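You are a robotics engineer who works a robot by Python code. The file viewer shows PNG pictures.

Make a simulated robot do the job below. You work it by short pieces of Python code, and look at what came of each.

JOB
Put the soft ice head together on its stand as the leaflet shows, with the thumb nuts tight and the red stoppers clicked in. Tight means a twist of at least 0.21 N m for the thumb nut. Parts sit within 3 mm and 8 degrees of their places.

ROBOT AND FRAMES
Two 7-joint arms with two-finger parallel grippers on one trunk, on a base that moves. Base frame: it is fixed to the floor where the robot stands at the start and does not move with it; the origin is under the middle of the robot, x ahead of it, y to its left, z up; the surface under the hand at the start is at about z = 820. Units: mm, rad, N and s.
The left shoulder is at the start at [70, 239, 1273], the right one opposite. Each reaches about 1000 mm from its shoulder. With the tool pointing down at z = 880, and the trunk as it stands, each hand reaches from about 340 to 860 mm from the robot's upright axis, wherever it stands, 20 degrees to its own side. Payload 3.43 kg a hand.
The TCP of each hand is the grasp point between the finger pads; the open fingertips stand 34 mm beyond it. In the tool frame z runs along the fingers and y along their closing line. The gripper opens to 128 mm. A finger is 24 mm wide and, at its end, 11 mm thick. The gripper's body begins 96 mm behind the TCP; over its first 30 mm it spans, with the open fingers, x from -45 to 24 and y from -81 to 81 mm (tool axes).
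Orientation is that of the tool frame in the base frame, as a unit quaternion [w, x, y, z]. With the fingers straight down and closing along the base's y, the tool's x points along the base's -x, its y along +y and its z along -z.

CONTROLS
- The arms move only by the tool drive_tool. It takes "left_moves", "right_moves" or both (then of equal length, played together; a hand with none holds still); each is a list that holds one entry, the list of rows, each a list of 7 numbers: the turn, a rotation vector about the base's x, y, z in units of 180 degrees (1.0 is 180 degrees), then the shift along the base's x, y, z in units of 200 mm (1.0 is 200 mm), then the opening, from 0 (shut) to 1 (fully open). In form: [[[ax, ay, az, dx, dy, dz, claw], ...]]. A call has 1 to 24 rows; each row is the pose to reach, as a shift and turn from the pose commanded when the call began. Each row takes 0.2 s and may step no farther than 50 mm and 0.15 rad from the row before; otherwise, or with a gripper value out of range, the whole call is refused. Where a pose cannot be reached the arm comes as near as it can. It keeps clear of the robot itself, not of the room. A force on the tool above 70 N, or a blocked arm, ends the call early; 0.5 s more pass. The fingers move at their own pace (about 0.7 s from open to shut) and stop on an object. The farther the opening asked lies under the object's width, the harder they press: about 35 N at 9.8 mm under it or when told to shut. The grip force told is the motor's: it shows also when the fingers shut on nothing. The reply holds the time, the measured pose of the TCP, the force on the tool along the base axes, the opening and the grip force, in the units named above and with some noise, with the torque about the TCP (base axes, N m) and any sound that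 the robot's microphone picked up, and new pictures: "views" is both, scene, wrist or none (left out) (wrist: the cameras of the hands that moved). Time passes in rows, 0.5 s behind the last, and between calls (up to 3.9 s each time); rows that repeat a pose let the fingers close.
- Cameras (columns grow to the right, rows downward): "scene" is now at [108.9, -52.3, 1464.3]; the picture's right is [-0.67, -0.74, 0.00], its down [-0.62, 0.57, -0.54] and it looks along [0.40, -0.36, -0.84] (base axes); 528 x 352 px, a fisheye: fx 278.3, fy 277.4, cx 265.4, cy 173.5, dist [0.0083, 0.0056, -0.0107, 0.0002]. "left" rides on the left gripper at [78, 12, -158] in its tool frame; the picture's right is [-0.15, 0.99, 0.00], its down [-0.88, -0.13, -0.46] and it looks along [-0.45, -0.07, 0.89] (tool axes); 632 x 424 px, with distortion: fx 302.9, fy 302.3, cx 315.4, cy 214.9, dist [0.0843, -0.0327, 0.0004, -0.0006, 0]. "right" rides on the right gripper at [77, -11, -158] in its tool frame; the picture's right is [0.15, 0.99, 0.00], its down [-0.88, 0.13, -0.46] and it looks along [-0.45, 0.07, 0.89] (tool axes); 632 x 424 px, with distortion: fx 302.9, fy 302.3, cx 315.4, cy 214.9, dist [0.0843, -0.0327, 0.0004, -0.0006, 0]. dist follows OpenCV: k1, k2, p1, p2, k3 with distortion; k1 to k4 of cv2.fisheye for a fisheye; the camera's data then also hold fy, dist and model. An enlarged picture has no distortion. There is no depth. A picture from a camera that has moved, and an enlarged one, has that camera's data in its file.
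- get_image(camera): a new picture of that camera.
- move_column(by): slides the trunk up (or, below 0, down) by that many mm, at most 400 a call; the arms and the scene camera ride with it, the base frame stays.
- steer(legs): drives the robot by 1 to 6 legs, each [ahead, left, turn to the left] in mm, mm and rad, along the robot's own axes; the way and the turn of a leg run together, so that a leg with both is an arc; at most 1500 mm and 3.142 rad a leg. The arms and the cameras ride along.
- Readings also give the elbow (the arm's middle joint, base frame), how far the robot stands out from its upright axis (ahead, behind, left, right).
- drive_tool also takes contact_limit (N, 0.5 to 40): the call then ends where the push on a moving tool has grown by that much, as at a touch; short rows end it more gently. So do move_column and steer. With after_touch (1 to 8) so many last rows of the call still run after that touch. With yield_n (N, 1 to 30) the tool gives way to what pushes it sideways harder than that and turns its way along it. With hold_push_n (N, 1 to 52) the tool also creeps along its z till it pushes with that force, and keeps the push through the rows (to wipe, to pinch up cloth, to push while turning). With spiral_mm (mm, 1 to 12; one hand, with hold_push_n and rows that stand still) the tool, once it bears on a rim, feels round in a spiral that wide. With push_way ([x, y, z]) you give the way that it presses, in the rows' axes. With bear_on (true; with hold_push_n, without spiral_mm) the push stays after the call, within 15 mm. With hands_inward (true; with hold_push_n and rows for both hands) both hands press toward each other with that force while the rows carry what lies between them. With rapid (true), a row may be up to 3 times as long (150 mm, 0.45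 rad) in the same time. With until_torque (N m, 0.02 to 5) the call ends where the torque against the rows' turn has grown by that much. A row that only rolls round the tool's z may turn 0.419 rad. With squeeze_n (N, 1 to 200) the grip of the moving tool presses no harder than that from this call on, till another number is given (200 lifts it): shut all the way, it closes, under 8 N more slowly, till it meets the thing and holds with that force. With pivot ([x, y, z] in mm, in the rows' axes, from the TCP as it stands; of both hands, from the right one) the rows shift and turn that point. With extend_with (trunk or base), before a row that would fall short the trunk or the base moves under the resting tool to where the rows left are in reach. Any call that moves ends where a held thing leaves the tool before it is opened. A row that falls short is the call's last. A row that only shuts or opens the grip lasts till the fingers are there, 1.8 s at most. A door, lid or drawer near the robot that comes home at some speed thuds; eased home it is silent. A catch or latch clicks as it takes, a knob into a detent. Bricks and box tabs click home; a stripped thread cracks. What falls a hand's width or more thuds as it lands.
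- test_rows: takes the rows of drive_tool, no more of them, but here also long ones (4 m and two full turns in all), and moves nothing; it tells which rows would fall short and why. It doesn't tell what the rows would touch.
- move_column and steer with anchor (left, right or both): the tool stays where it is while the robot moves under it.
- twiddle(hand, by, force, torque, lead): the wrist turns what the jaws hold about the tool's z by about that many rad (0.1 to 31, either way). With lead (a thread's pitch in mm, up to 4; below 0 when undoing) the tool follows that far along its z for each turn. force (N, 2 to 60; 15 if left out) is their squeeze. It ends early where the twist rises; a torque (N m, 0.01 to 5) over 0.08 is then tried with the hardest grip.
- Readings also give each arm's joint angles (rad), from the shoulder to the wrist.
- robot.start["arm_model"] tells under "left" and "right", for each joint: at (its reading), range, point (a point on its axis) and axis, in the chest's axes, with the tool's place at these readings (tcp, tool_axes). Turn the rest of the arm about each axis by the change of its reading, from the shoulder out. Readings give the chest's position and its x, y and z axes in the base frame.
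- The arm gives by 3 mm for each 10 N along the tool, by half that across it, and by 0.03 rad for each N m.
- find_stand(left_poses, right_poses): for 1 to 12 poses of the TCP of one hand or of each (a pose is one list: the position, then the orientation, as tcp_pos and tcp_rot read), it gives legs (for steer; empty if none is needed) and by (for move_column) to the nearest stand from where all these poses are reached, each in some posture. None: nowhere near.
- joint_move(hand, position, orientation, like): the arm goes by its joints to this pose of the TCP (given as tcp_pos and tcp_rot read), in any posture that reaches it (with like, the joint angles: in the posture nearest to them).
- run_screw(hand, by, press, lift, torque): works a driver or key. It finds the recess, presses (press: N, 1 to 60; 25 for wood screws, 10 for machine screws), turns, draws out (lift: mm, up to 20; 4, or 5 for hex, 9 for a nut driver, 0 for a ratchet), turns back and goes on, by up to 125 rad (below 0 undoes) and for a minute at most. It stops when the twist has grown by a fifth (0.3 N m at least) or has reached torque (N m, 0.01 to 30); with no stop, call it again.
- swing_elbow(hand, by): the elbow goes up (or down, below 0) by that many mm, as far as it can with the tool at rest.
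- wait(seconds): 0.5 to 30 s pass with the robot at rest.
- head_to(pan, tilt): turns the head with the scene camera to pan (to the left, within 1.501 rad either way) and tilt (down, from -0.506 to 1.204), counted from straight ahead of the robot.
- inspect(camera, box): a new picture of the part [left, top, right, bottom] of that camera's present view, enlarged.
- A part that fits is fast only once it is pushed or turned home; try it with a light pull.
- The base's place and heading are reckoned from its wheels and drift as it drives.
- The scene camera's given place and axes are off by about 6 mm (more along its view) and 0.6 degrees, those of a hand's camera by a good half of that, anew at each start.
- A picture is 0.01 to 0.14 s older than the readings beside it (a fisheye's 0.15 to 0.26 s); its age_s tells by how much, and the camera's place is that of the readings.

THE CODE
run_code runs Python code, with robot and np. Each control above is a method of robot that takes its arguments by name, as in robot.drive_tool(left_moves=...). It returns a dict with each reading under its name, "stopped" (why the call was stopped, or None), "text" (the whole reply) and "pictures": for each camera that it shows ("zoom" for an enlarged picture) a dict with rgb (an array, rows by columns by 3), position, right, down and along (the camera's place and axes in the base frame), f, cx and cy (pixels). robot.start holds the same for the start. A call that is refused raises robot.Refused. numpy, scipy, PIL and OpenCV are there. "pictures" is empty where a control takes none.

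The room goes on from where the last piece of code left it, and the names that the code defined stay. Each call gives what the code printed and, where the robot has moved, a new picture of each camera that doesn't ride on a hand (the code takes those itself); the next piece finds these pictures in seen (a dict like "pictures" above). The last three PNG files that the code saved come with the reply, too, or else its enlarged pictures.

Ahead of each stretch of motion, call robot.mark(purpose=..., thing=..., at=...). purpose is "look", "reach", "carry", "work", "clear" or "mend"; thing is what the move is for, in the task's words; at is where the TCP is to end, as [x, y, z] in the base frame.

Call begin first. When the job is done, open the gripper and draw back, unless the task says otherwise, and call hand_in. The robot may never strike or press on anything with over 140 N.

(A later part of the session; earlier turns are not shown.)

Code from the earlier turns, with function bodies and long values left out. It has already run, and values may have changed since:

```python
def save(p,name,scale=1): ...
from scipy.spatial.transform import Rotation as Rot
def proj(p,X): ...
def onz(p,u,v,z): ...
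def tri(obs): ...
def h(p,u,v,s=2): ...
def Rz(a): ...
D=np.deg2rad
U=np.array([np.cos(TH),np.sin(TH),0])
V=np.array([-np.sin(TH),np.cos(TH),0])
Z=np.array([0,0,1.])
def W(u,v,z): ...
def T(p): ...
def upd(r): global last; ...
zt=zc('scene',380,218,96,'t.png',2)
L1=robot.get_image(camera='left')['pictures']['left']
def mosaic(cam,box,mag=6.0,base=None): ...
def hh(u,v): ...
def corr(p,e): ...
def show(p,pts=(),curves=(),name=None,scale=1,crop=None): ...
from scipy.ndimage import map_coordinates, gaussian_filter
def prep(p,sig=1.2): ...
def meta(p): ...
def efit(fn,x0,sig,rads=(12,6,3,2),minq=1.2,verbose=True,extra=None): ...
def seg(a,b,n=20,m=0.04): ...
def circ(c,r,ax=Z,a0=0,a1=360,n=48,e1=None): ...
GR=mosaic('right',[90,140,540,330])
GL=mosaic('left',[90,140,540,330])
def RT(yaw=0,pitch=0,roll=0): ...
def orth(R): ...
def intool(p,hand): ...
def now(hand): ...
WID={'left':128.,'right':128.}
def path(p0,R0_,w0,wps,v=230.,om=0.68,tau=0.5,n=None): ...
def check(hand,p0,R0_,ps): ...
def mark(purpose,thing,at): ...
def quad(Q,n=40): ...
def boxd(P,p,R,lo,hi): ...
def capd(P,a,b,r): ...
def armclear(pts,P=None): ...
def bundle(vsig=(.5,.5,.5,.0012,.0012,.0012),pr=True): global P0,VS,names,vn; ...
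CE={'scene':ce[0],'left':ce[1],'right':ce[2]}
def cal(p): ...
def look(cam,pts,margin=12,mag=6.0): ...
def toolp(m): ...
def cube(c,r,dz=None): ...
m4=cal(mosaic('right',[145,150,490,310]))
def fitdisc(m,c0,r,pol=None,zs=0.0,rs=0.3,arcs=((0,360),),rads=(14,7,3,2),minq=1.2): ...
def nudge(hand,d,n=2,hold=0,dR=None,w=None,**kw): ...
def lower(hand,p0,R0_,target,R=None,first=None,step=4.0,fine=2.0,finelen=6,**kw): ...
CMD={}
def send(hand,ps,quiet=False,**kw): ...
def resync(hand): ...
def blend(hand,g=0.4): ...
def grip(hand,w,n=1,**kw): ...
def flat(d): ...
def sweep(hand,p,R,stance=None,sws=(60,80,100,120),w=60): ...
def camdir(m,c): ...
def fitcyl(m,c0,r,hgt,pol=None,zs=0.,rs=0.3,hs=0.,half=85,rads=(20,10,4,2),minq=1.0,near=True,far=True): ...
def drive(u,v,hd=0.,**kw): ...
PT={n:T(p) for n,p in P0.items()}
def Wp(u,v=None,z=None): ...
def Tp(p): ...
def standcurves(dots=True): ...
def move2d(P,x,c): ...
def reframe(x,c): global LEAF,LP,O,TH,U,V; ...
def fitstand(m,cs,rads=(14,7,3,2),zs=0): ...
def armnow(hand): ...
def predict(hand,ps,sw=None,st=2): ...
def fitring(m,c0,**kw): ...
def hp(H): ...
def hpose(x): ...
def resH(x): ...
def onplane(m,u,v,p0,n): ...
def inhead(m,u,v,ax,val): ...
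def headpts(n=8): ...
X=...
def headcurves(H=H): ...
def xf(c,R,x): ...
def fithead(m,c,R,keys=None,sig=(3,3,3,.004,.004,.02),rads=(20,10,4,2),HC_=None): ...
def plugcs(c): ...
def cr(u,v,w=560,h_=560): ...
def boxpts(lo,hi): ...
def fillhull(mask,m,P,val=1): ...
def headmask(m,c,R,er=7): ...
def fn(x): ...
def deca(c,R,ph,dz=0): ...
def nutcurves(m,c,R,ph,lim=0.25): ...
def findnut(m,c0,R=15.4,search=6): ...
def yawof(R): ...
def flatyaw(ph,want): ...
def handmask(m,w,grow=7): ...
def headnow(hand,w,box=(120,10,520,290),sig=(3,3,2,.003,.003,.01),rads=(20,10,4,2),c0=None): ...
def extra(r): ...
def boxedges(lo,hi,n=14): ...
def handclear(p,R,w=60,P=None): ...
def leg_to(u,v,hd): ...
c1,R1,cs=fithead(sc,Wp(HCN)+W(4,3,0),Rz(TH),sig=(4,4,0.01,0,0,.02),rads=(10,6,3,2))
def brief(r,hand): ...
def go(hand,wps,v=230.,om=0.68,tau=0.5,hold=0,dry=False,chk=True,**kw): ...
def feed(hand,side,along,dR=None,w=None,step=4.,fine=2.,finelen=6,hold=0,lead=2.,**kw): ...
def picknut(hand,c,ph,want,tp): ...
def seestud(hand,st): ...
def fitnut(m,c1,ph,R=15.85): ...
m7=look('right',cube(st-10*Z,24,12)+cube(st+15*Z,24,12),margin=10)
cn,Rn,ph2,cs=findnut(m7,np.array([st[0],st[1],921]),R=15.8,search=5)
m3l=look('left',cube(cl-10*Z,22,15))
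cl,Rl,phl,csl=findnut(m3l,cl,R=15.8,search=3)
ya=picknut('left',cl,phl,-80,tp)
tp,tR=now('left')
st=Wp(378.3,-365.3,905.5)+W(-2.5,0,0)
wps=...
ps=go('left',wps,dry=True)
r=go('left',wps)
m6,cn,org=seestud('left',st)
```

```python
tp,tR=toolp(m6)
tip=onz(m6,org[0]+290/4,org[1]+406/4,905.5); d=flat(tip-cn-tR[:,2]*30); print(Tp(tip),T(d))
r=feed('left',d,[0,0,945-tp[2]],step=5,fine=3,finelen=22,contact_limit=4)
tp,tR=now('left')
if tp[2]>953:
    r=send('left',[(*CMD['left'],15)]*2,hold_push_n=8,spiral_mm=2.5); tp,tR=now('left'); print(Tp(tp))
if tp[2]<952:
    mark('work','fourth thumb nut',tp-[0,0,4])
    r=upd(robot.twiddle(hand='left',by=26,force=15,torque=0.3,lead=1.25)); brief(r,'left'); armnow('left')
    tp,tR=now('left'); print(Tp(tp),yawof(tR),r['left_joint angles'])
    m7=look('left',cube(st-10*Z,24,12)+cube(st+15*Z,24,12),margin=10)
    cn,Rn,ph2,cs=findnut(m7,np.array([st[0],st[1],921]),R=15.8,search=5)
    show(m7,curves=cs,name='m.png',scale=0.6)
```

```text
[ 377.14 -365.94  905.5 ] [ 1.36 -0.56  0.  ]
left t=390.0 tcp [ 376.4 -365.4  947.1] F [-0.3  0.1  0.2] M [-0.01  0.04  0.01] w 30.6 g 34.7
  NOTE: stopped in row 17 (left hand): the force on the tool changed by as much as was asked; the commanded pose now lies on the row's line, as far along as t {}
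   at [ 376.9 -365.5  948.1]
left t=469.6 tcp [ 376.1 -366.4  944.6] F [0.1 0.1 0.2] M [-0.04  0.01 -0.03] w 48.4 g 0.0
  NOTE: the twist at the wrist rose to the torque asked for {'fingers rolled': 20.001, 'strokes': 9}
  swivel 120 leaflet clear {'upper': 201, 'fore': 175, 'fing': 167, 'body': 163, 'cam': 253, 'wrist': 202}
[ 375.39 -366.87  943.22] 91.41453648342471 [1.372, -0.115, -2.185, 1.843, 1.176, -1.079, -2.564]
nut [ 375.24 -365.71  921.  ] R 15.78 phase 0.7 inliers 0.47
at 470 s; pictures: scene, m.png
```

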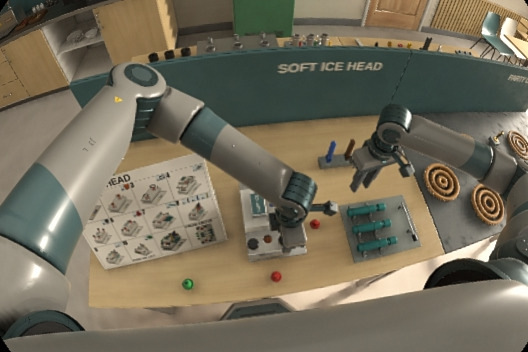

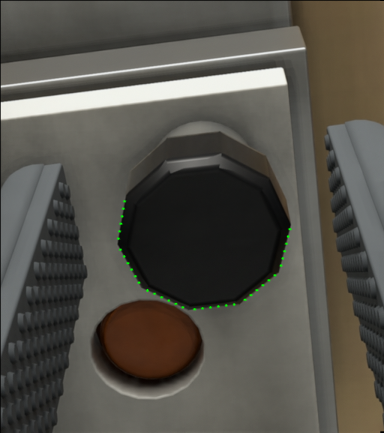

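```python
g=corr(intool(meta(m4),'right'),CE['right']); s=1/0.65
prof=[onplane(g,u*s,v*s,np.array([12.,0,0]),np.array([1.,0,0])) for u,v in((548,67),(490,64),(478,80),(462,120),(450,152),(410,153),(372,240),(320,345),(250,478))]
print([(round(-p[1]-16.45,1),round(p[2],1)) for p in prof])
prof=[onplane(g,u*s,v*s,np.array([12.,0,0]),np.array([1.,0,0])) for u,v in((750,96),(795,100),(815,135),(825,175),(841,207),(879,214),(913,310),(960,410),(1024,560))]
print([(round(p[1]-16.45,1),round(p[2],1)) for p in prof])
def fingerclear(yaw,w,t):
    R=Rz(D(yaw))[:2,:2]; P=np.array([[x,s_*(w/2+y)] for x in np.linspace(-12,12,13) for y in np.linspace(0,t,8) for s_ in(-1,1)])@R.T
    return min(np.hypot(P[:,0]+17,abs(P[:,1])-42).min()-15.8, 28.4-P[:,0].max())
for y in(0,20,30,45,60,75,90): print(y,[round(fingerclear(y,w,t),1) for w,t in((16,12),(22,12),(16,17),(22,17))])
```

```text
[(np.float64(0.9), np.float64(32.4)), (np.float64(10.2), np.float64(29.8)), (np.float64(11.1), np.float64(21.3)), (np.float64(11.1), np.float64(3.4)), (np.float64(11.0), np.float64(-8.8)), (np.float64(16.0), np.float64(-11.0)), (np.float64(15.6), np.float64(-37.1)), (np.float64(15.8), np.float64(-60.1)), (np.float64(16.3), np.float64(-81.0))]
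[(np.float64(0.5), np.float64(32.1)), (np.float64(8.4), np.float64(33.3)), (np.float64(10.0), np.float64(17.5)), (np.float64(9.4), np.float64(1.2)), (np.float64(10.3), np.float64(-9.7)), (np.float64(15.5), np.float64(-10.3)), (np.float64(15.0), np.float64(-37.2)), (np.float64(15.9), np.float64(-57.7)), (np.float64(16.2), np.float64(-80.2))]
0 [np.float64(6.8), np.float64(3.8), np.float64(1.9), np.float64(-0.9)]
20 [np.float64(7.1), np.float64(5.4), np.float64(4.5), np.float64(1.5)]
30 [np.float64(8.0), np.float64(6.1), np.float64(4.1), np.float64(1.1)]
45 [np.float64(5.8), np.float64(3.7), np.float64(1.9), np.float64(-1.0)]
60 [np.float64(5.1), np.float64(2.5), np.float64(0.7), np.float64(-1.8)]
75 [np.float64(6.0), np.float64(3.1), np.float64(1.1), np.float64(-1.8)]
90 [np.float64(8.4), np.float64(5.4), np.float64(3.4), np.float64(0.4)]
at 470 s; pictures: none, as the robot has not moved
```

```python
CMD['left']=now('left'); WID['left']=48; tp,tR=CMD['left']
sp=Wp(PT['red2f'])+W(-2.5,0,0); sp[2]=825
wps=[(tp+[0,0,40],tR,48),(sp*[1,1,0]+[0,0,975],RT(90),28),(sp*[1,1,0]+[0,0,893],RT(90),28,150)]
ps=go('left',wps,dry=True); predict('left',ps)
mark('reach','red stopper',[sp[0],sp[1],863])
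r=go('left',wps); armnow('left')
def findstop(m,c0,rads=(30,14,5,3)):
    prep(m); e=camdir(m,c0); pol=np.array([0.3,-1,-0.6])
    def cs(x):
        c=c0+x[0]*U+x[1]*V
        return [circ(c-1.5*Z,16.1+x[2],a0=-60,a1=60,n=24,e1=e),circ(c,16.1+x[2],a0=130,a1=230,n=20,e1=e)]
    g=m['rgb'].astype(float); red=(g[...,0]>1.8*g[...,1])&(g[...,0]>30); ys,xs=np.nonzero(red)
    best=None
    for du in np.arange(-6,6.1,.5):
        for dv in np.arange(-6,6.1,.5):
            c=c0+du*U+dv*V; a=proj(m,circ(c,15,a0=-110,a1=110,n=30,e1=e)); b=proj(m,circ(c-1.5*Z,17.2,a0=-110,a1=110,n=30,e1=e))
            s=map_coordinates(red.astype(float),a.T[::-1],order=1).mean()-map_coordinates(red.astype(float),b.T[::-1],order=1).mean()
            if best is None or s>best[0]: best=(s,du,dv)
    x=efit(lambda x:[(m,k) for k in cs(x)],[best[1],best[2],0],[2,2,.15],rads=(8,5,3)); c=c0+x[0]*U+x[1]*V; print('stopper',Tp(c),16.1+x[2]); return c,cs(x)
m3=look('left',cube(sp+10*Z,24,12)); tp,tR=toolp(m3)
c,cs=findstop(m3,sp); show(m3,curves=cs+[circ(c+20.5*Z,7,n=24)],name='m.png',scale=0.8);
```

```text
9 rows: every row is in reach
  predicted clear {'upper': 157, 'fore': 160, 'fing': 160, 'body': 166, 'cam': 256, 'wrist': 206} joint margin (0.26, 2) end q [ 1.25 -0.14 -2.31  1.94  0.96 -1.1  -2.35]
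left t=471.9 tcp [ 295.8 -333.4  893.5] F [-0.6 -0.3  0.4] M [-0.    0.01 -0.03] w 27.7 g 0.2
   at [ 295.  -334.8  895.2] off [ 0.4 -0.2  2.2] rot mrad [1.4 2.  4.7] q [ 1.2  -0.09 -2.25  1.95  0.94 -1.17 -2.4 ]
  swivel 115 leaflet clear {'upper': 141, 'fore': 148, 'fing': 159, 'body': 171, 'cam': 255, 'wrist': 215}
edges 25 of 44 median px 0.26
stopper [ 292.82 -334.77  825.  ] 15.92132138976386
at 472 s; pictures: scene, m.png
```

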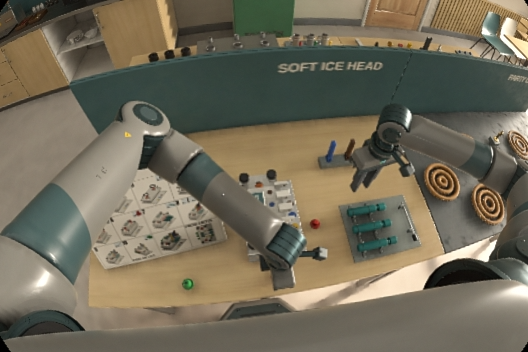

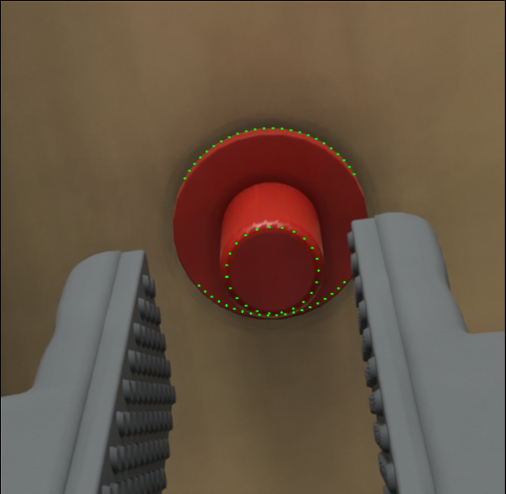

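```python
r=feed('left',flat(c-tp),[0,0,858.5-tp[2]],w=24,step=5,contact_limit=2.5)
r=grip('left',2)
tp,tR=now('left'); zg=tp[2]; print(Tp(tp))
ho=Wp(393.5,-323,887.6)
mark('carry','red stopper',[ho[0],ho[1],926])
r=go('left',[(tp+[0,0,100],RT(90),2),([ho[0],ho[1],978],RT(90),2),([ho[0],ho[1],968],RT(90),2,80)])
m6=look('left',cube(ho,20,2)+cube(ho+45*Z,20,10),margin=15); tp,tR=toolp(m6)
c0=tp+tR@[0,0,zg-825]; prep(m6); e=camdir(m6,c0)
def heldstop(m,c0):
    e=camdir(m,c0)
    def cs(x):
        c=c0+x[0]*U+x[1]*V; return [circ(c-1.5*Z,16+x[2],a0=-40,a1=40,n=24,e1=e),circ(c,16+x[2],a0=155,a1=205,n=12,e1=e)]
    x=efit(lambda x:[(m,k) for k in cs(x)],[0,0,0],[1.5,1.5,.1],rads=(14,8,3)); c=c0+x[0]*U+x[1]*V; print('held',Tp(c),'in tool',tR.T@(c-tp)); return c,cs(x)
cs_,cs=heldstop(m6,c0)
def fithole(m,h0,r=13,half=80,rads=(26,14,6,3)):
    e=camdir(m,h0)
    def cs(x): return [circ(h0+x[0]*U+x[1]*V,r+x[2],a0=-half,a1=half,n=36,e1=e)]
    x=efit(lambda x:[(m,k) for k in cs(x)],[0,0,0],[3,3,.1],rads=rads); c=h0+x[0]*U+x[1]*V; print('hole',Tp(c),r+x[2]); return c,cs(x)
hc_,cs2=fithole(m6,ho)
show(m6,curves=cs+cs2,name='m.png');
```

```text
left t=474.2 tcp [ 292.7 -333.3  862.1] F [ 0.3 -0.1  0.1] M [ 0.   -0.01  0.  ] w 23.7 g 0.0
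  NOTE: stopped in row 9 (left hand): the force on the tool changed by as much as was asked; the commanded pose now lies on the row's line, as far along as th {}
   at [ 292.7 -333.4  863.6]
left t=474.8 tcp [ 292.7 -333.1  862.3] F [-0.7 -0.2 -1.1] M [-0.01  0.02  0.02] w 14.3 g 34.9
[ 292.87 -333.27  863.89]
left t=476.8 tcp [ 393.1 -322.3  968.1] F [0.7 0.4 0. ] M [-0.04  0.01  0.02] w 14.3 g 35.4
   at [ 394.2 -321.8  969.3] off [0.7 1.2 1.3] rot mrad [ 3.  -6.8  3.8] q [ 1.42  0.   -2.16  1.95  1.16 -1.11 -2.61]
edges 18 of 36 median px 0.24
held [ 394.68 -322.17  930.42] in tool [ 0.46 -0.23 38.89]
edges 18 of 36 median px 0.39
hole [ 394.14 -321.24  887.6 ] 12.949414274733243
at 477 s; pictures: scene, m.png
```

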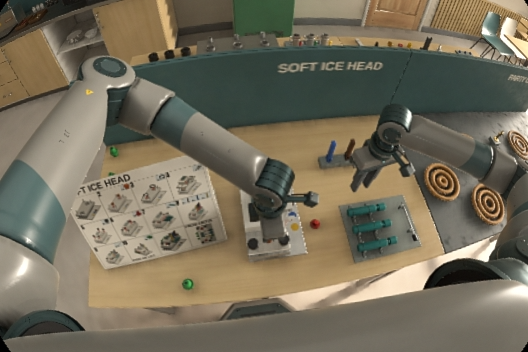

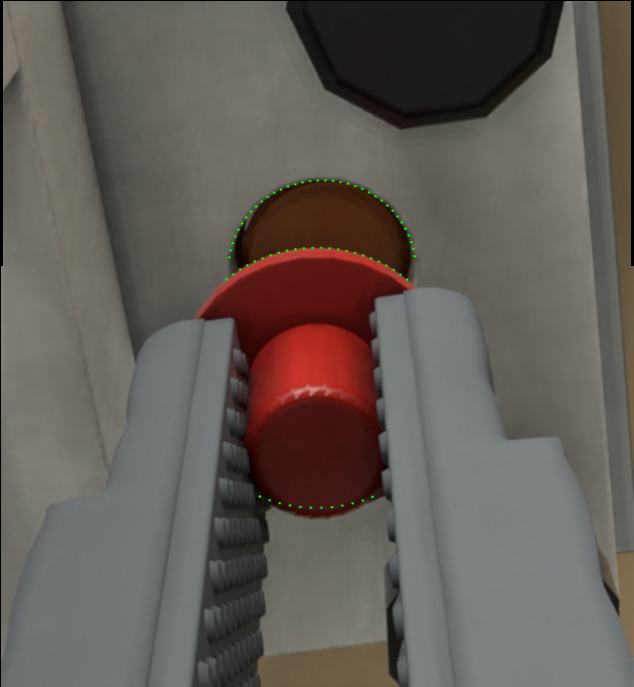

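```python
r=feed('left',W(-0.5,1.2,0),[0,0,923-tp[2]],step=5,fine=2,finelen=12,contact_limit=5); extra(r)
m7=look('left',cube(ho,22,2)+cube(ho+15*Z,20,10),margin=10); show(m7,name='m.png',scale=0.8);
```

```text
left t=479.9 tcp [ 393.4 -323.1  926.4] F [-0.5 -0.3 -0.6] M [-0.07  0.08 -0.05] w 14.3 g 34.8
  NOTE: stopped in row 13 (left hand): the force on the tool changed by as much as was asked; the commanded pose now lies on the row's line, as far along as t {'heard': 'snap'}
   at [ 392.8 -322.3  927. ]
["left joints allow a turn about the tool's z of: [0.524, -6.283]", 'heard: snap', "stopped in row 13 (left hand): the force on the tool changed by as much as was asked; the commanded pose now lies on the row's line, as far along as the tool got"]
at 480 s; pictures: scene, m.png
```

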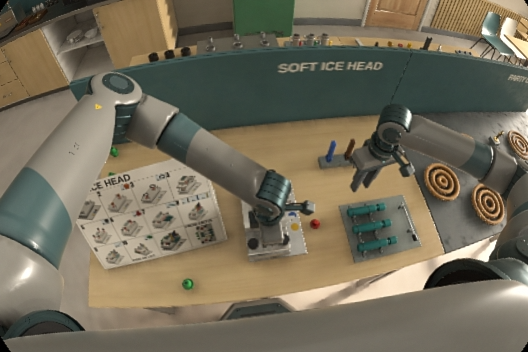

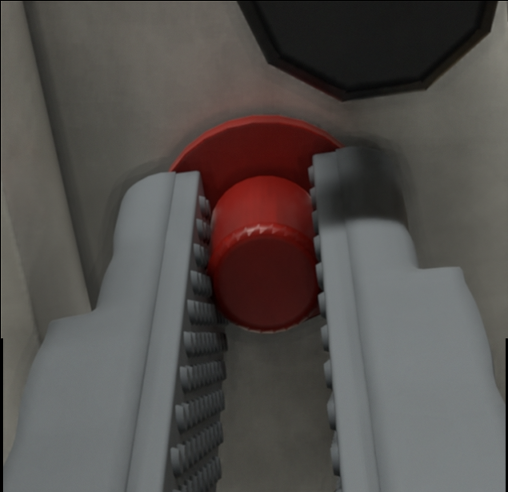

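```python
tp,tR=now('left'); mark('work','red stopper',tp)
z0=CMD['left'][0].copy()
r=feed('left',[0,0,0],[0,0,2.5],lead=1.2,fine=1.3,hold=2); extra(r)
```

```text
left t=481.0 tcp [ 393.2 -321.5  929.1] F [ 0.1 -0.2 -0.6] M [ 0.    0.   -0.02] w 14.3 g 34.8
  NOTE:  {'heard': 'pop'}
   at [ 392.4 -322.4  930.8]
["left joints allow a turn about the tool's z of: [0.524, -6.283]", 'heard: pop']
at 481 s; pictures: scene
```

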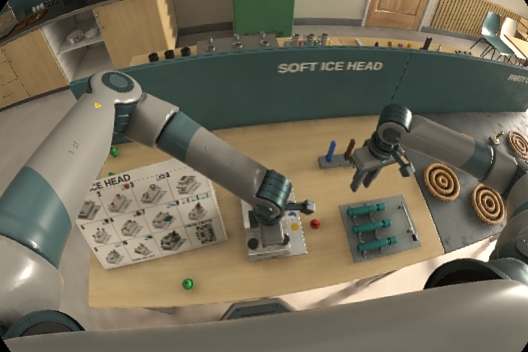

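```python
mark('mend','red stopper',tp)
r=feed('left',[0,0,0],[0,0,6],lead=3,fine=3,quiet=True)
tp,tR=now('left')
r=feed('left',[0,0,0],[0,0,918-tp[2]],step=3,fine=1.5,finelen=12,hold=2,contact_limit=25); extra(r)
```

```text
at [ 393.8 -321.6  936.4]
left t=484.8 tcp [ 393.6 -321.7  927.1] F [-2.6  0.7  2.4] M [-0.08  0.   -0.03] w 14.3 g 34.7
  NOTE: stopped in row 13 (left hand): the force on the tool changed by as much as was asked; the commanded pose now lies on the row's line, as far along as t {'heard': 'snap'}
   at [ 393.5 -322.2  928. ]
["left joints allow a turn about the tool's z of: [0.524, -6.283]", 'heard: snap', "stopped in row 13 (left hand): the force on the tool changed by as much as was asked; the commanded pose now lies on the row's line, as far along as the tool got"]
at 485 s; pictures: scene
```

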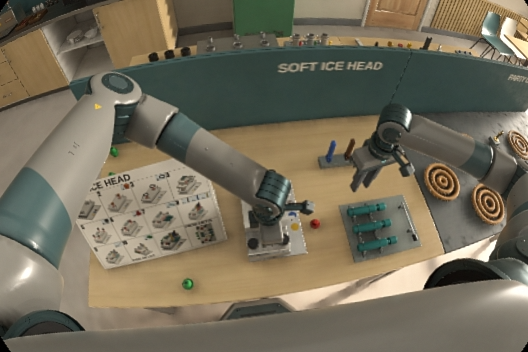

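```python
mark('work','red stopper',now('left')[0])
r=feed('left',[0,0,0],[0,0,1.3],lead=0.65,fine=0.65,hold=3); extra(r)
```

```text
left t=485.8 tcp [ 393.6 -321.7  927.2] F [-1.9 -0.5 -2.3] M [-0.11 -0.03 -0.04] w 14.3 g 35.2
   at [ 393.5 -322.1  928. ]
["left joints allow a turn about the tool's z of: [0.524, -6.283]"]
at 486 s; pictures: scene
```

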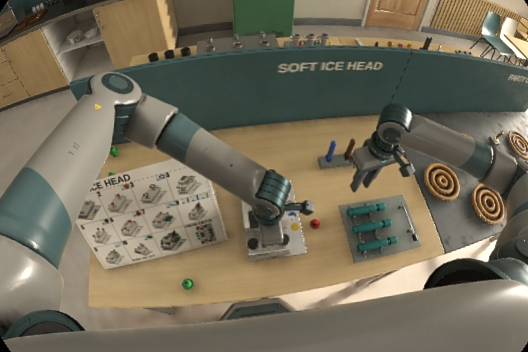

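```python
tp,tR=now('left'); mark('clear','red stopper',Wp(320,100,940))
p0,R0_=CMD['left']
r=send('left',[(p0-[0,0,0.6],R0_,22)],quiet=True)
wps=[(tp+[0,0,58],RT(90),22),(Wp(350,-170,990),RT(160),36),(Wp(325,20,960),RT(-130),40),(Wp(320,100,940),RT(-90),40)]
ps=go('left',wps,dry=True,om=0.72); predict('left',ps)
r=go('left',wps,om=0.72); armnow('left')
sp=Wp(PT['red1f'])+W(-3,2,0); sp[2]=825
mark('reach','second red stopper',[sp[0],sp[1],863])
r=go('right',[(sp*[1,1,0]+[0,0,960],RT(22),28),(sp*[1,1,0]+[0,0,893],RT(25),28,150)])
m3=look('right',cube(sp+10*Z,24,12)); tp,tR=toolp(m3)
c,cs=findstop(m3,sp); show(m3,curves=cs+[circ(c+20.5*Z,7,n=24)],name='m.png',scale=0.7);
```

```text
26 rows: every row is in reach
  predicted clear {'upper': 193, 'fore': 154, 'fing': 60, 'body': 100, 'cam': 110, 'wrist': 135} joint margin (0.1, 4) end q [ 1.37  1.17 -2.39  2.31  0.71 -0.97 -0.1 ]
left t=493.6 tcp [320.  100.8 939.2] F [-0.4  1.1  0.2] M [0.04 0.   0.  ] w 39.5 g 0.0
   at [319.3  99.5 939.2] off [-0.7 -0.5 -0.8] rot mrad [-0.3 -1.1 -1.4] q [ 0.93  1.26 -1.85  2.31  0.74 -1.11 -0.28]
  swivel 107 leaflet clear {'upper': 345, 'fore': 167, 'fing': 59, 'body': 100, 'cam': 137, 'wrist': 135}
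right t=496.4 tcp [ 439.2 -481.   892.8] F [0.6 0.1 0.5] M [ 0.02  0.02 -0.01] w 28.0 g 0.1
   at [ 437.9 -482.   891.7] off [-1.2 -1.6 -1.3] rot mrad [-2.   2.6  0.8] q [ 0.6   0.76 -1.26  2.    0.79 -1.48  0.72]
edges 35 of 44 median px 0.18
stopper [ 438.82 -482.75  825.  ] 16.1284041202467
at 496 s; pictures: scene, m.png
```

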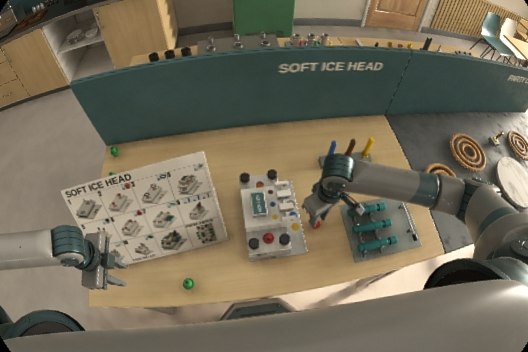

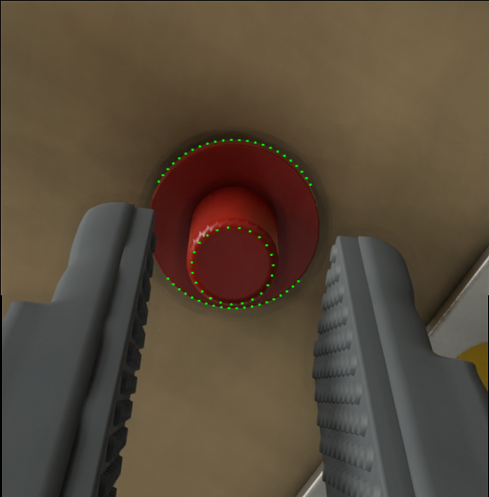

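```python
r=feed('right',flat(c-tp),[0,0,858.5-tp[2]],w=24,step=5,contact_limit=2.5)
r=grip('right',2)
tp,tR=now('right'); zg=tp[2]; print(Tp(tp))
ho=Wp(569.5,-321,888.3)
mark('carry','second red stopper',[ho[0],ho[1],926])
r=go('right',[(tp+[0,0,125],RT(40),2),([ho[0],ho[1],1000],RT(90),2),([ho[0],ho[1],968],RT(90),2,100)])
m6=look('right',cube(ho,20,2)+cube(ho+45*Z,20,10),margin=15); tp,tR=toolp(m6)
prep(m6); cs_,cs=heldstop(m6,tp+tR@[0,0,36.5])
hc_,cs2=fithole(m6,ho)
show(m6,curves=cs+cs2,name='m.png',scale=0.8);
```

```text
right t=498.9 tcp [ 440.4 -482.3  863.2] F [-0.1 -0.   0.6] M [ 0.04 -0.02 -0.01] w 24.1 g 0.1
  NOTE: stopped in row 10 (right hand): the force on the tool changed by as much as was asked; the commanded pose now lies on the row's line, as far along as  {}
   at [ 439.8 -482.5  862.9]
right t=499.4 tcp [ 441.1 -480.8  863. ] F [-0.   0.1  1.8] M [-0.    0.01  0.02] w 14.5 g 34.8
[ 441.41 -482.49  861.59]
right t=502.6 tcp [ 570.2 -318.9  968.5] F [-0.6  0.4  0.5] M [ 0.02 -0.   -0.02] w 14.5 g 35.2
   at [ 570.9 -317.5  969.2] off [1.4 3.5 1.2] rot mrad [6.6 3.3 1.8] q [ 0.99  0.38 -1.42  1.66  1.03 -1.53 -0.33]
edges 23 of 36 median px 0.25
held [ 570.92 -316.79  932.65] in tool [-0.51 -0.18 36.5 ]
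edges 15 of 36 median px 0.35
hole [ 570.12 -319.68  888.3 ] 12.95045051366996
at 503 s; pictures: scene, m.png
```

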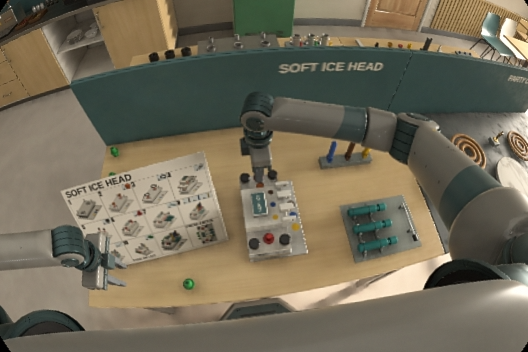

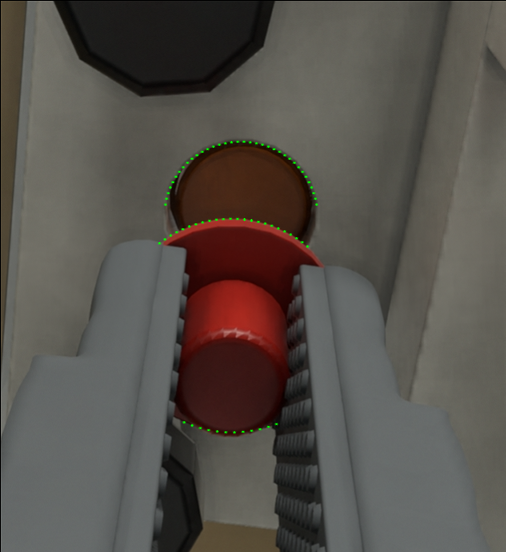

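```python
d=flat(hc_-cs_); print(T(d))
r=feed('right',d,[0,0,920-tp[2]],step=5,fine=1.5,finelen=12,hold=1,contact_limit=15)
m7=look('right',cube(ho,22,2)+cube(ho+15*Z,20,10),margin=10); show(m7,name='m.png',scale=0.7);
```

```text
[-0.8  -2.89  0.  ]
right t=506.3 tcp [ 570.  -322.4  926.6] F [-0.2 -0.4  1.2] M [ 0.04 -0.   -0.01] w 14.5 g 35.0
  NOTE: stopped in row 16 (right hand): the force on the tool changed by as much as was asked; the commanded pose now lies on the row's line, as far along as  {'heard': 'snap'}
   at [ 570.8 -322.7  926.5]
at 506 s; pictures: scene, m.png
```

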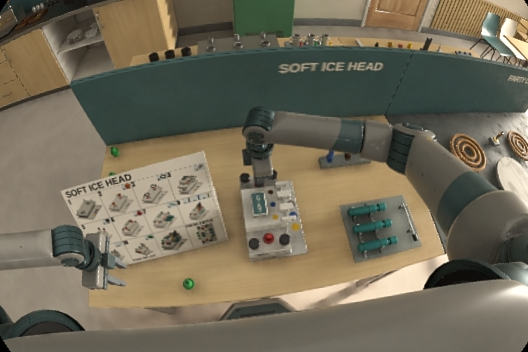

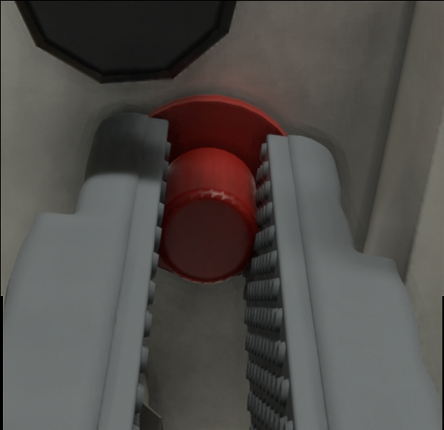

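```python
mark('work','second red stopper',now('right')[0])
r=feed('right',[0,0,0],[0,0,1.0],lead=0.5,fine=0.5,hold=3)
sT=look('scene',cube(Wp(400,-690,845),125,15),margin=0); save(sT,'s.png',1.3); print(sT['rgb'].shape)
```

```text
right t=507.4 tcp [ 569.9 -322.4  926.6] F [ 3.6 -0.4 -0.5] M [ 0.03 -0.06  0.03] w 14.5 g 34.7
   at [ 570.7 -322.7  926.5]
(532, 551, 3)
at 507 s; pictures: scene, s.png
```

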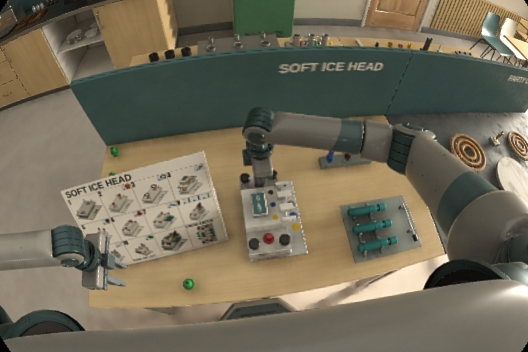

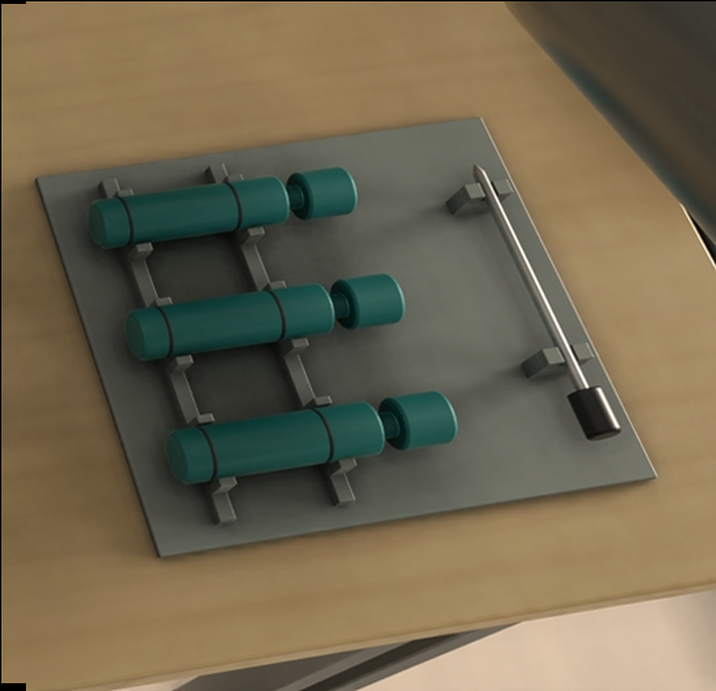

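```python
TH0=D(-20.5); U0=np.array([np.cos(TH0),np.sin(TH0),0]); V0=np.array([-np.sin(TH0),np.cos(TH0),0])
def T0(p): p=np.asarray(p); return np.array([p@U0,p@V0,p[2]])
ztc=cal({**zt,'cam':'scene'}); GRc=cal(GR); GLc=cal(GL); L1c=cal({**L1,'cam':'left'}); R1c=cal({**R1,'cam':'right'})
X,e=tri([h(ztc,418,274),(GRc,767*2,63*2),(L1c,187/1.6,93/1.6)]); print('neck far',T0(X),e); zp=X[2]
for nm,u,v in(('tip far',118,316),('tip mid',175,481),('tip near',236,667)): print(nm,T0(onz(ztc,*hh(u,v),zp)))
for nm,u,v in(('knob end',721,56),('knob in',759,61),('body end',776,64),('tip',915,81)): print(nm,T0(onz(GRc,u*2,v*2,zp)))
print('dia',np.linalg.norm(onz(GRc,850*2,55*2,zp)-onz(GRc,845*2,92*2,zp)))
X,e=tri([h(ztc,701,227),(GRc,611*2,45*2)]); print('pin tip',T0(X),e); zq=X[2]
print('pin knob',T0(onz(ztc,*hh(868,570),zq)),T0(onz(ztc,*hh(897,630),zq)))
print('now: tips',[Tp(onz(sT,u/1.3,v/1.3,zp)).round(1) for u,v in((99,226),(138,336),(178,457))],'pin tip',Tp(onz(sT,478/1.3,166/1.3,zq)))
```

```text
Traceback (most recent call last):
  File "code98", line 4, in <module>
    ztc=cal({**zt,'cam':'scene'}); GRc=cal(GR); GLc=cal(GL); L1c=cal({**L1,'cam':'left'}); R1c=cal({**R1,'cam':'right'})
                                                                                                   ^^^^^^^^^^^^^^^^^^^^
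TypeError: 'numpy.ndarray' object is not a mapping
at 507 s; pictures: none, as the robot has not moved
```

```python
L1c=cal({**L1,'cam':'left'})
X,e=tri([h(ztc,418,274),(GRc,767*2,63*2),(L1c,187/1.6,93/1.6)]); print('neck far',T0(X),e); zp=X[2]
for nm,u,v in(('tip far',118,316),('tip mid',175,481),('tip near',236,667)): print(nm,T0(onz(ztc,*hh(u,v),zp)))
for nm,u,v in(('knob end',721,56),('knob in',759,61),('body end',776,64),('tip',915,81)): print(nm,T0(onz(GRc,u*2,v*2,zp)))
print('dia',np.linalg.norm(onz(GRc,850*2,55*2,zp)-onz(GRc,845*2,92*2,zp)))
X,e=tri([h(ztc,701,227),(GRc,611*2,45*2)]); print('pin tip',T0(X),e); zq=X[2]
print('pin knob',T0(onz(ztc,*hh(868,570),zq)),T0(onz(ztc,*hh(897,630),zq)))
print('now: tips',[Tp(onz(sT,u/1.3,v/1.3,zp)).round(1) for u,v in((99,226),(138,336),(178,457))],'pin tip',Tp(onz(sT,478/1.3,166/1.3,zq)))
def RP(lean,yaw=90):
    """hand with the camera on the right, fingers pointing down and to the left by lean"""
    return RT(yaw,lean)
print(T(RP(30).T))
for p in((400,-730,868),(483,-560,928),(483,-428,928)): sweep('right',Wp(*p),RP(30),sws=(70,90,110),w=30)
```

```text
neck far [ 455.48 -695.5   843.53] [2.29 0.4  2.  ]
tip far [ 454.65 -593.15  843.53]
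tip mid [ 395.41 -593.61  843.53]
tip near [ 334.1  -593.1   843.53]
knob end [ 455.36 -727.21  843.53]
knob in [ 455.1  -700.85  843.53]
body end [ 455.51 -688.9   843.53]
tip [ 453.67 -591.12  843.53]
dia 26.406300557062135
pin tip [ 459.59 -802.39  840.64] [0.28 0.28]
pin knob [ 336.06 -801.9   840.64] [ 316.41 -801.76  840.64]
now: tips [array([ 452.1, -593.1,  843.5]), array([ 392.8, -594. ,  843.5]), array([ 332.4, -593.6,  843.5])] pin tip [ 457.44 -803.04  840.64]
[[-0.   -0.87 -0.5 ]
 [-1.    0.    0.  ]
 [ 0.    0.5  -0.87]]
  sw 70 q [-0.11  0.98 -0.26  1.53  1.52 -1.22 -1.66] err 0.00 margin 0.79 j6 elbow [  92. -853. 1205.] clear 623 612
  sw 90 q [ 0.1   1.17 -0.73  1.53  1.76 -0.95 -1.68] err 0.00 margin 0.99 j4 elbow [ 131. -888. 1268.] clear 623 612
  sw 110 q [ 0.66  1.26 -1.53  1.53  2.07 -0.7  -1.8 ] err 0.00 margin 0.80 j5 elbow [ 187. -901. 1327.] clear 623 612
  hand {'fing': 497, 'body': 544, 'cam': 631, 'wrist': 569}
  sw 70 q [ 0.32  0.94 -0.73  1.78  1.39 -1.15 -1.13] err 0.00 margin 0.74 j4 elbow [ 197. -836. 1204.] clear 617 444
  sw 90 q [ 0.7   1.07 -1.31  1.78  1.56 -0.86 -1.09] err 0.00 margin 0.74 j4 elbow [ 246. -863. 1280.] clear 620 444
  sw 110 q [ 1.19  1.05 -1.99  1.78  1.78 -0.56 -1.14] err 0.00 margin 0.57 j3 elbow [ 305. -859. 1352.] clear 619 444
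  hand {'fing': 332, 'body': 380, 'cam': 465, 'wrist': 402}
  sw 70 q [ 0.5   0.79 -1.01  1.88  1.2  -1.1  -0.78] err 0.00 margin 0.64 j4 elbow [ 258. -789. 1180.] clear 589 317
  sw 90 q [ 0.85  0.87 -1.52  1.87  1.29 -0.81 -0.66] err 0.00 margin 0.64 j4 elbow [ 316. -809. 1256.] clear 594 317
  sw 110 q [ 1.22  0.82 -2.04  1.87  1.36 -0.51 -0.54] err 0.00 margin 0.53 j3 elbow [ 378. -796. 1331.] clear 588 317
  hand {'fing': 201, 'body': 248, 'cam': 334, 'wrist': 273}
at 507 s; pictures: none, as the robot has not moved
```

```python
tp,tR=now('right'); p0,R0_=CMD['right']
mark('clear','second red stopper',tp+[0,0,60])
r=send('right',[(p0-[0,0,0.3]-0.4*U,R0_,22)],quiet=True)
GZ=23.
def tcpfor(G,R,gz=GZ): return np.array(G)-R[:,2]*gz
G=Wp(452.5,-715.5,842.5); RPi=RP(30)
mark('reach','piston',tcpfor(G,RPi))
wps=[(tp+[0,0,65],RT(90),22),(Wp(500,-560,1000),RP(20),38),(tcpfor(G,RPi,GZ+85),RPi,38),(tcpfor(G,RPi,GZ+32),RPi,38,140)]
r=go('right',wps); armnow('right')
def sil(m,a,b,r,n=20,mg=0.05):
    """the two outline lines of a cylinder from a to b"""
    d=(b-a)/np.linalg.norm(b-a); o=np.array(m['position'])-a; o=o-d*(o@d); L=np.linalg.norm(o); e=o/L; s=np.cross(d,e); al=r/L
    return [seg(a+r*(al*e+k*np.sqrt(1-al*al)*s),b+r*(al*e+k*np.sqrt(1-al*al)*s),n,mg) for k in(-1,1)]
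def arc(m,c,ax,r,side,half=70,n=20):
    """arc of a rim: side +1 faces the camera, -1 away"""
    return circ(c,r,ax=ax,a0=-half,a1=half,n=n,e1=side*(np.array(m['position'])-c))
m3=look('right',cube(G,22,15)+cube(G+120*V,16,15),margin=8); tp,tR=toolp(m3)
kn=G-12*V
show(m3,curves=sil(m3,kn,kn+27*V,12.6)+sil(m3,kn+39*V,kn+135*V,12.6)+[circ(kn,11.5,ax=V),arc(m3,kn+134*V,V,12.6,1)],name='m.png',scale=1.2);
```

```text
right t=512.7 tcp [ 449.8 -745.4  890. ] F [-0.2 -0.6 -0.9] M [ 0.01 -0.01  0.  ] w 37.2 g 0.1
   at [ 450.5 -743.9  889.6] off [-2.  -0.9 -0.6] rot mrad [3.2 1.2 3.3] q [ 0.52  1.22 -1.19  1.43  1.96 -0.9  -1.76]
  swivel 98 leaflet clear {'upper': 623, 'fore': 627, 'fing': 513, 'body': 561, 'cam': 647, 'wrist': 582}
at 513 s; pictures: scene, m.png
```

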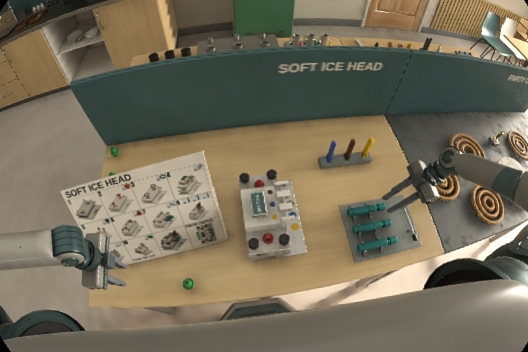

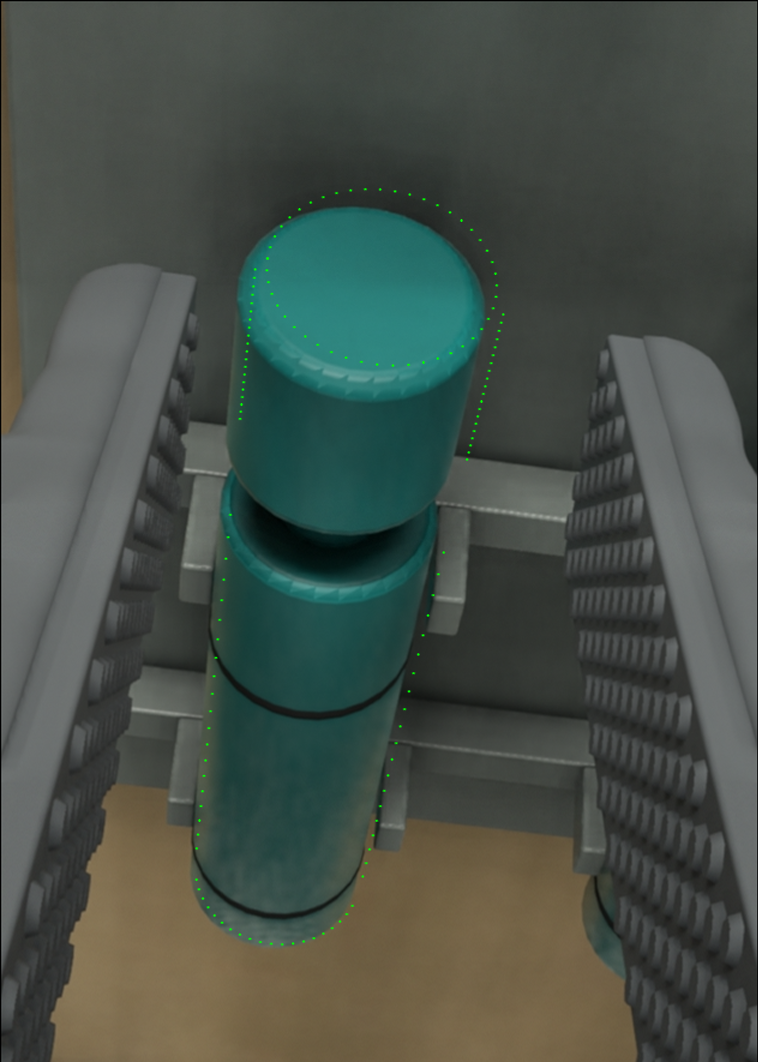

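```python
PD=dict(r=12.5,s0=1.2,s1=25.8,s2=40,s3=133.)
def pistcurves(m,k,ax,P,part='all'):
    o=sil(m,k+2*ax,k+P['s1']*ax,P['r'],10,.1)+sil(m,k+(P['s2']+3)*ax,k+P['s3']*ax,P['r'],40,.03)
    o+=[arc(m,k+P['s0']*ax,ax,P['r'],-1,60),arc(m,k+P['s1']*ax,ax,P['r'],1,60),arc(m,k+P['s3']*ax,ax,P['r'],1,70)]
    return o
def axmove(k,ax,x):
    return k+x[0]*U+x[1]*V+x[2]*Z,Rot.from_rotvec(x[3]*U+x[4]*Z).apply(ax)
def fitpist(m,k,ax,sig=(3,3,1,.003,.02),rads=(16,8,4,2),dims=False,skip=()):
    prep(m)
    def P_(x): return dict(PD,r=PD['r']+x[5],s1=PD['s1']+x[6],s3=PD['s3']+x[7])
    def fn(x): return [(m,c) for i,c in enumerate(pistcurves(m,*axmove(k,ax,x),P_(x))) if i not in skip]
    x=efit(fn,np.zeros(8),list(sig)+([.5,2,3] if dims else [0,0,0]),rads=rads,minq=0.8); k2,a2=axmove(k,ax,x)
    print('piston knob end',Tp(k2),'axis mrad',T(a2)[[0,2]]*1e3,P_(x) if dims else '',efit.per); return k2,a2,[c[1] for c in fn(x)],P_(x)
k2,a2,cs,P_=fitpist(m3,kn+W(1.5,1.5,0),V,sig=(3,3,0,0,.02),dims=True)
show(m3,curves=cs,name='m.png',scale=0.9);
```

```text
edges 96 of 160 median px 0.21
piston knob end [ 454.13 -724.6   842.5 ] axis mrad [-7.57  0.  ] {'r': np.float64(12.5496759893858), 's0': 1.2, 's1': np.float64(24.900326058313926), 's2': 40, 's3': np.float64(132.55095503539619)} [(4, 10), (7, 10), (25, 40), (19, 40), (13, 20), (15, 20), (13, 20)]
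at 513 s; pictures: m.png
```

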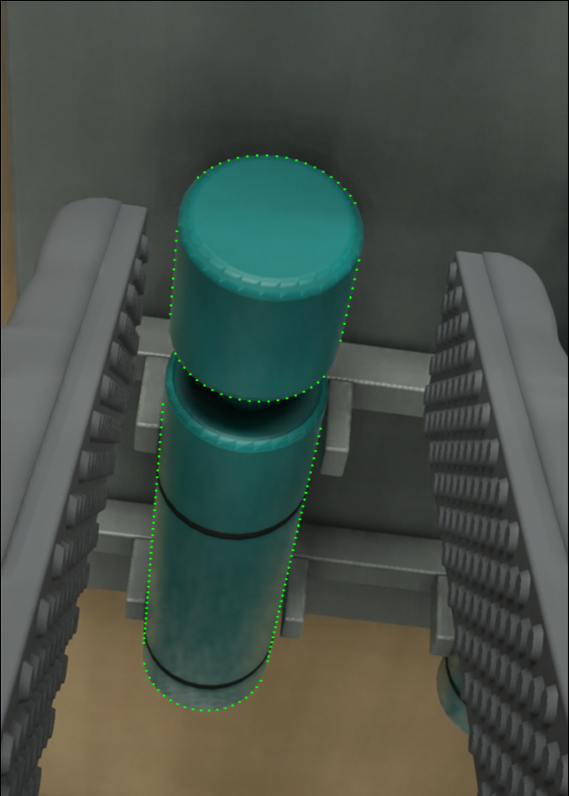

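```python
PD.update(r=12.55,s1=24.9,s3=132.5)
def pickpist(k2,a2,tp,tR):
    G=k2+11*a2; p0,R0_=CMD['right']; dy=-(a2@U)-np.arctan2(-tR[:,1]@V,-tR[:,1]@U); Rn=Rz(dy*0.8)@R0_
    d=tcpfor(G,tR)-tp; al=tR[:,2]*(d@tR[:,2])
    send('right',path(p0,R0_,WID['right'],[(p0+d-0.75*al,Rn,35,70),(p0+d,Rn,35,70)],tau=0.3),quiet=True)
    return grip('right',10)
r=pickpist(k2,a2,tp,tR)
tp,tR=now('right'); KT=tR.T@(k2-tp); AT=tR.T@a2; print(KT,AT)
HB=np.array([482.0,-320.5,875.8])
def borept(a,b=-57.5,c=30.): return Wp(HB)+W(a,b,c)
def pistpose(tip): return tcpfor(tip-123.5*V,RPi)
pre=pistpose(borept(0,-57.5-27))
mark('carry','piston',pistpose(borept(0,34)))
r=go('right',[(tp+[0,0,45],RPi,10,150),(pre+W(-5,-50,8),RPi,10),(pre,RPi,10,100)])
m6=look('right',cube(G*0+tp*0+pre+RPi[:,2]*GZ,22,15)+cube(borept(0),30,25),margin=8); tp,tR=toolp(m6)
k3,a3,cs,_=fitpist(m6,tp+tR@KT,tR@AT,sig=(2,2,1,.02,.01),skip=(0,1))
show(m6,curves=cs+[circ(borept(a),12.9,ax=V) for a in(-40,0,40)],name='m.png',scale=1.3);
```

```text
right t=514.6 tcp [ 453.8 -724.6  862.7] F [-1.9  1.2  1. ] M [0.01 0.04 0.06] w 23.9 g 35.1
[10.17  0.59 16.75] [-0.87  0.    0.5 ]
right t=517.0 tcp [ 482.3 -540.8  926.2] F [-0.3 -0.  -1.1] M [-0.07 -0.03 -0.01] w 23.9 g 34.9
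   at [ 482.6 -540.4  924.6] off [ 0.6 -0.4 -1.1] rot mrad [0.3 4.3 2.1] q [ 0.67  1.04 -1.28  1.8   1.5  -0.87 -1.03]
edges 81 of 140 median px 0.19
piston knob end [ 482.76 -539.93  904.09] axis mrad [-14.78   6.95]  [(17, 40), (24, 40), (10, 20), (15, 20), (15, 20)]
at 517 s; pictures: scene, m.png
```

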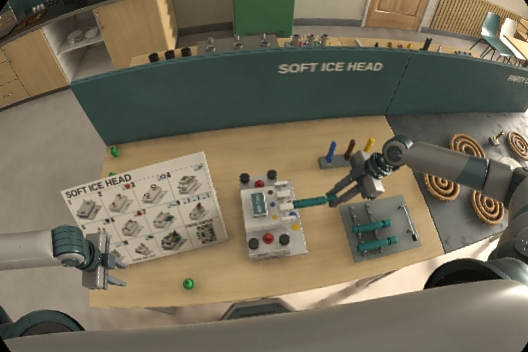

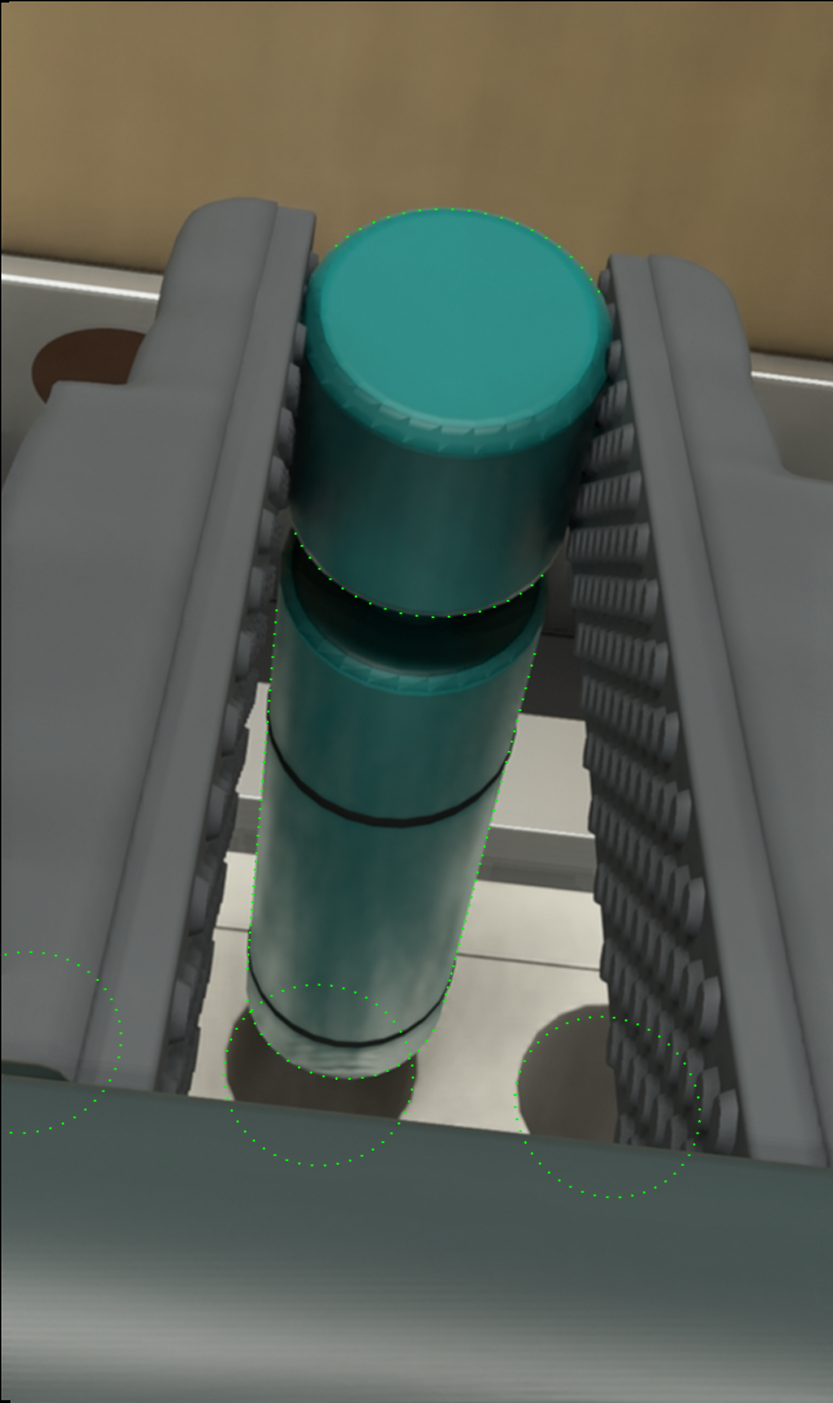

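```python
mw=cal(mosaic('right',[130,170,520,320])); prep(mw); mw['mask']=handmask(mw,24)
hb=Wp(HB)
def sidecurves():
    hd=lambda a,b,c: W(a,b,c)
    cs=[seg(hd(-125,-57.7,0),hd(125,-57.7,0),60,.02),seg(hd(-125,-57.7,12),hd(125,-57.7,12),60,.02)]
    cs+=[seg(hd(-129,-60.7,-8.6),hd(129,-60.7,-8.6),60,.02),seg(hd(-129,-60.7,-23.6),hd(129,-60.7,-23.6),60,.02),seg(hd(-129,-115.6,-53.2),hd(129,-115.6,-53.2),60,.02)]
    cs+=[circ(hd(a,-95.6,-53),13) for a in(-40,0,40)]+[circ(hd(a,-57.5,30),13,ax=V) for a in(-40,0,40)]
    return cs
show(mw,curves=[hb+k for k in sidecurves()],name='m.png',scale=0.6);
```

```text
at 517 s; pictures: m.png
```

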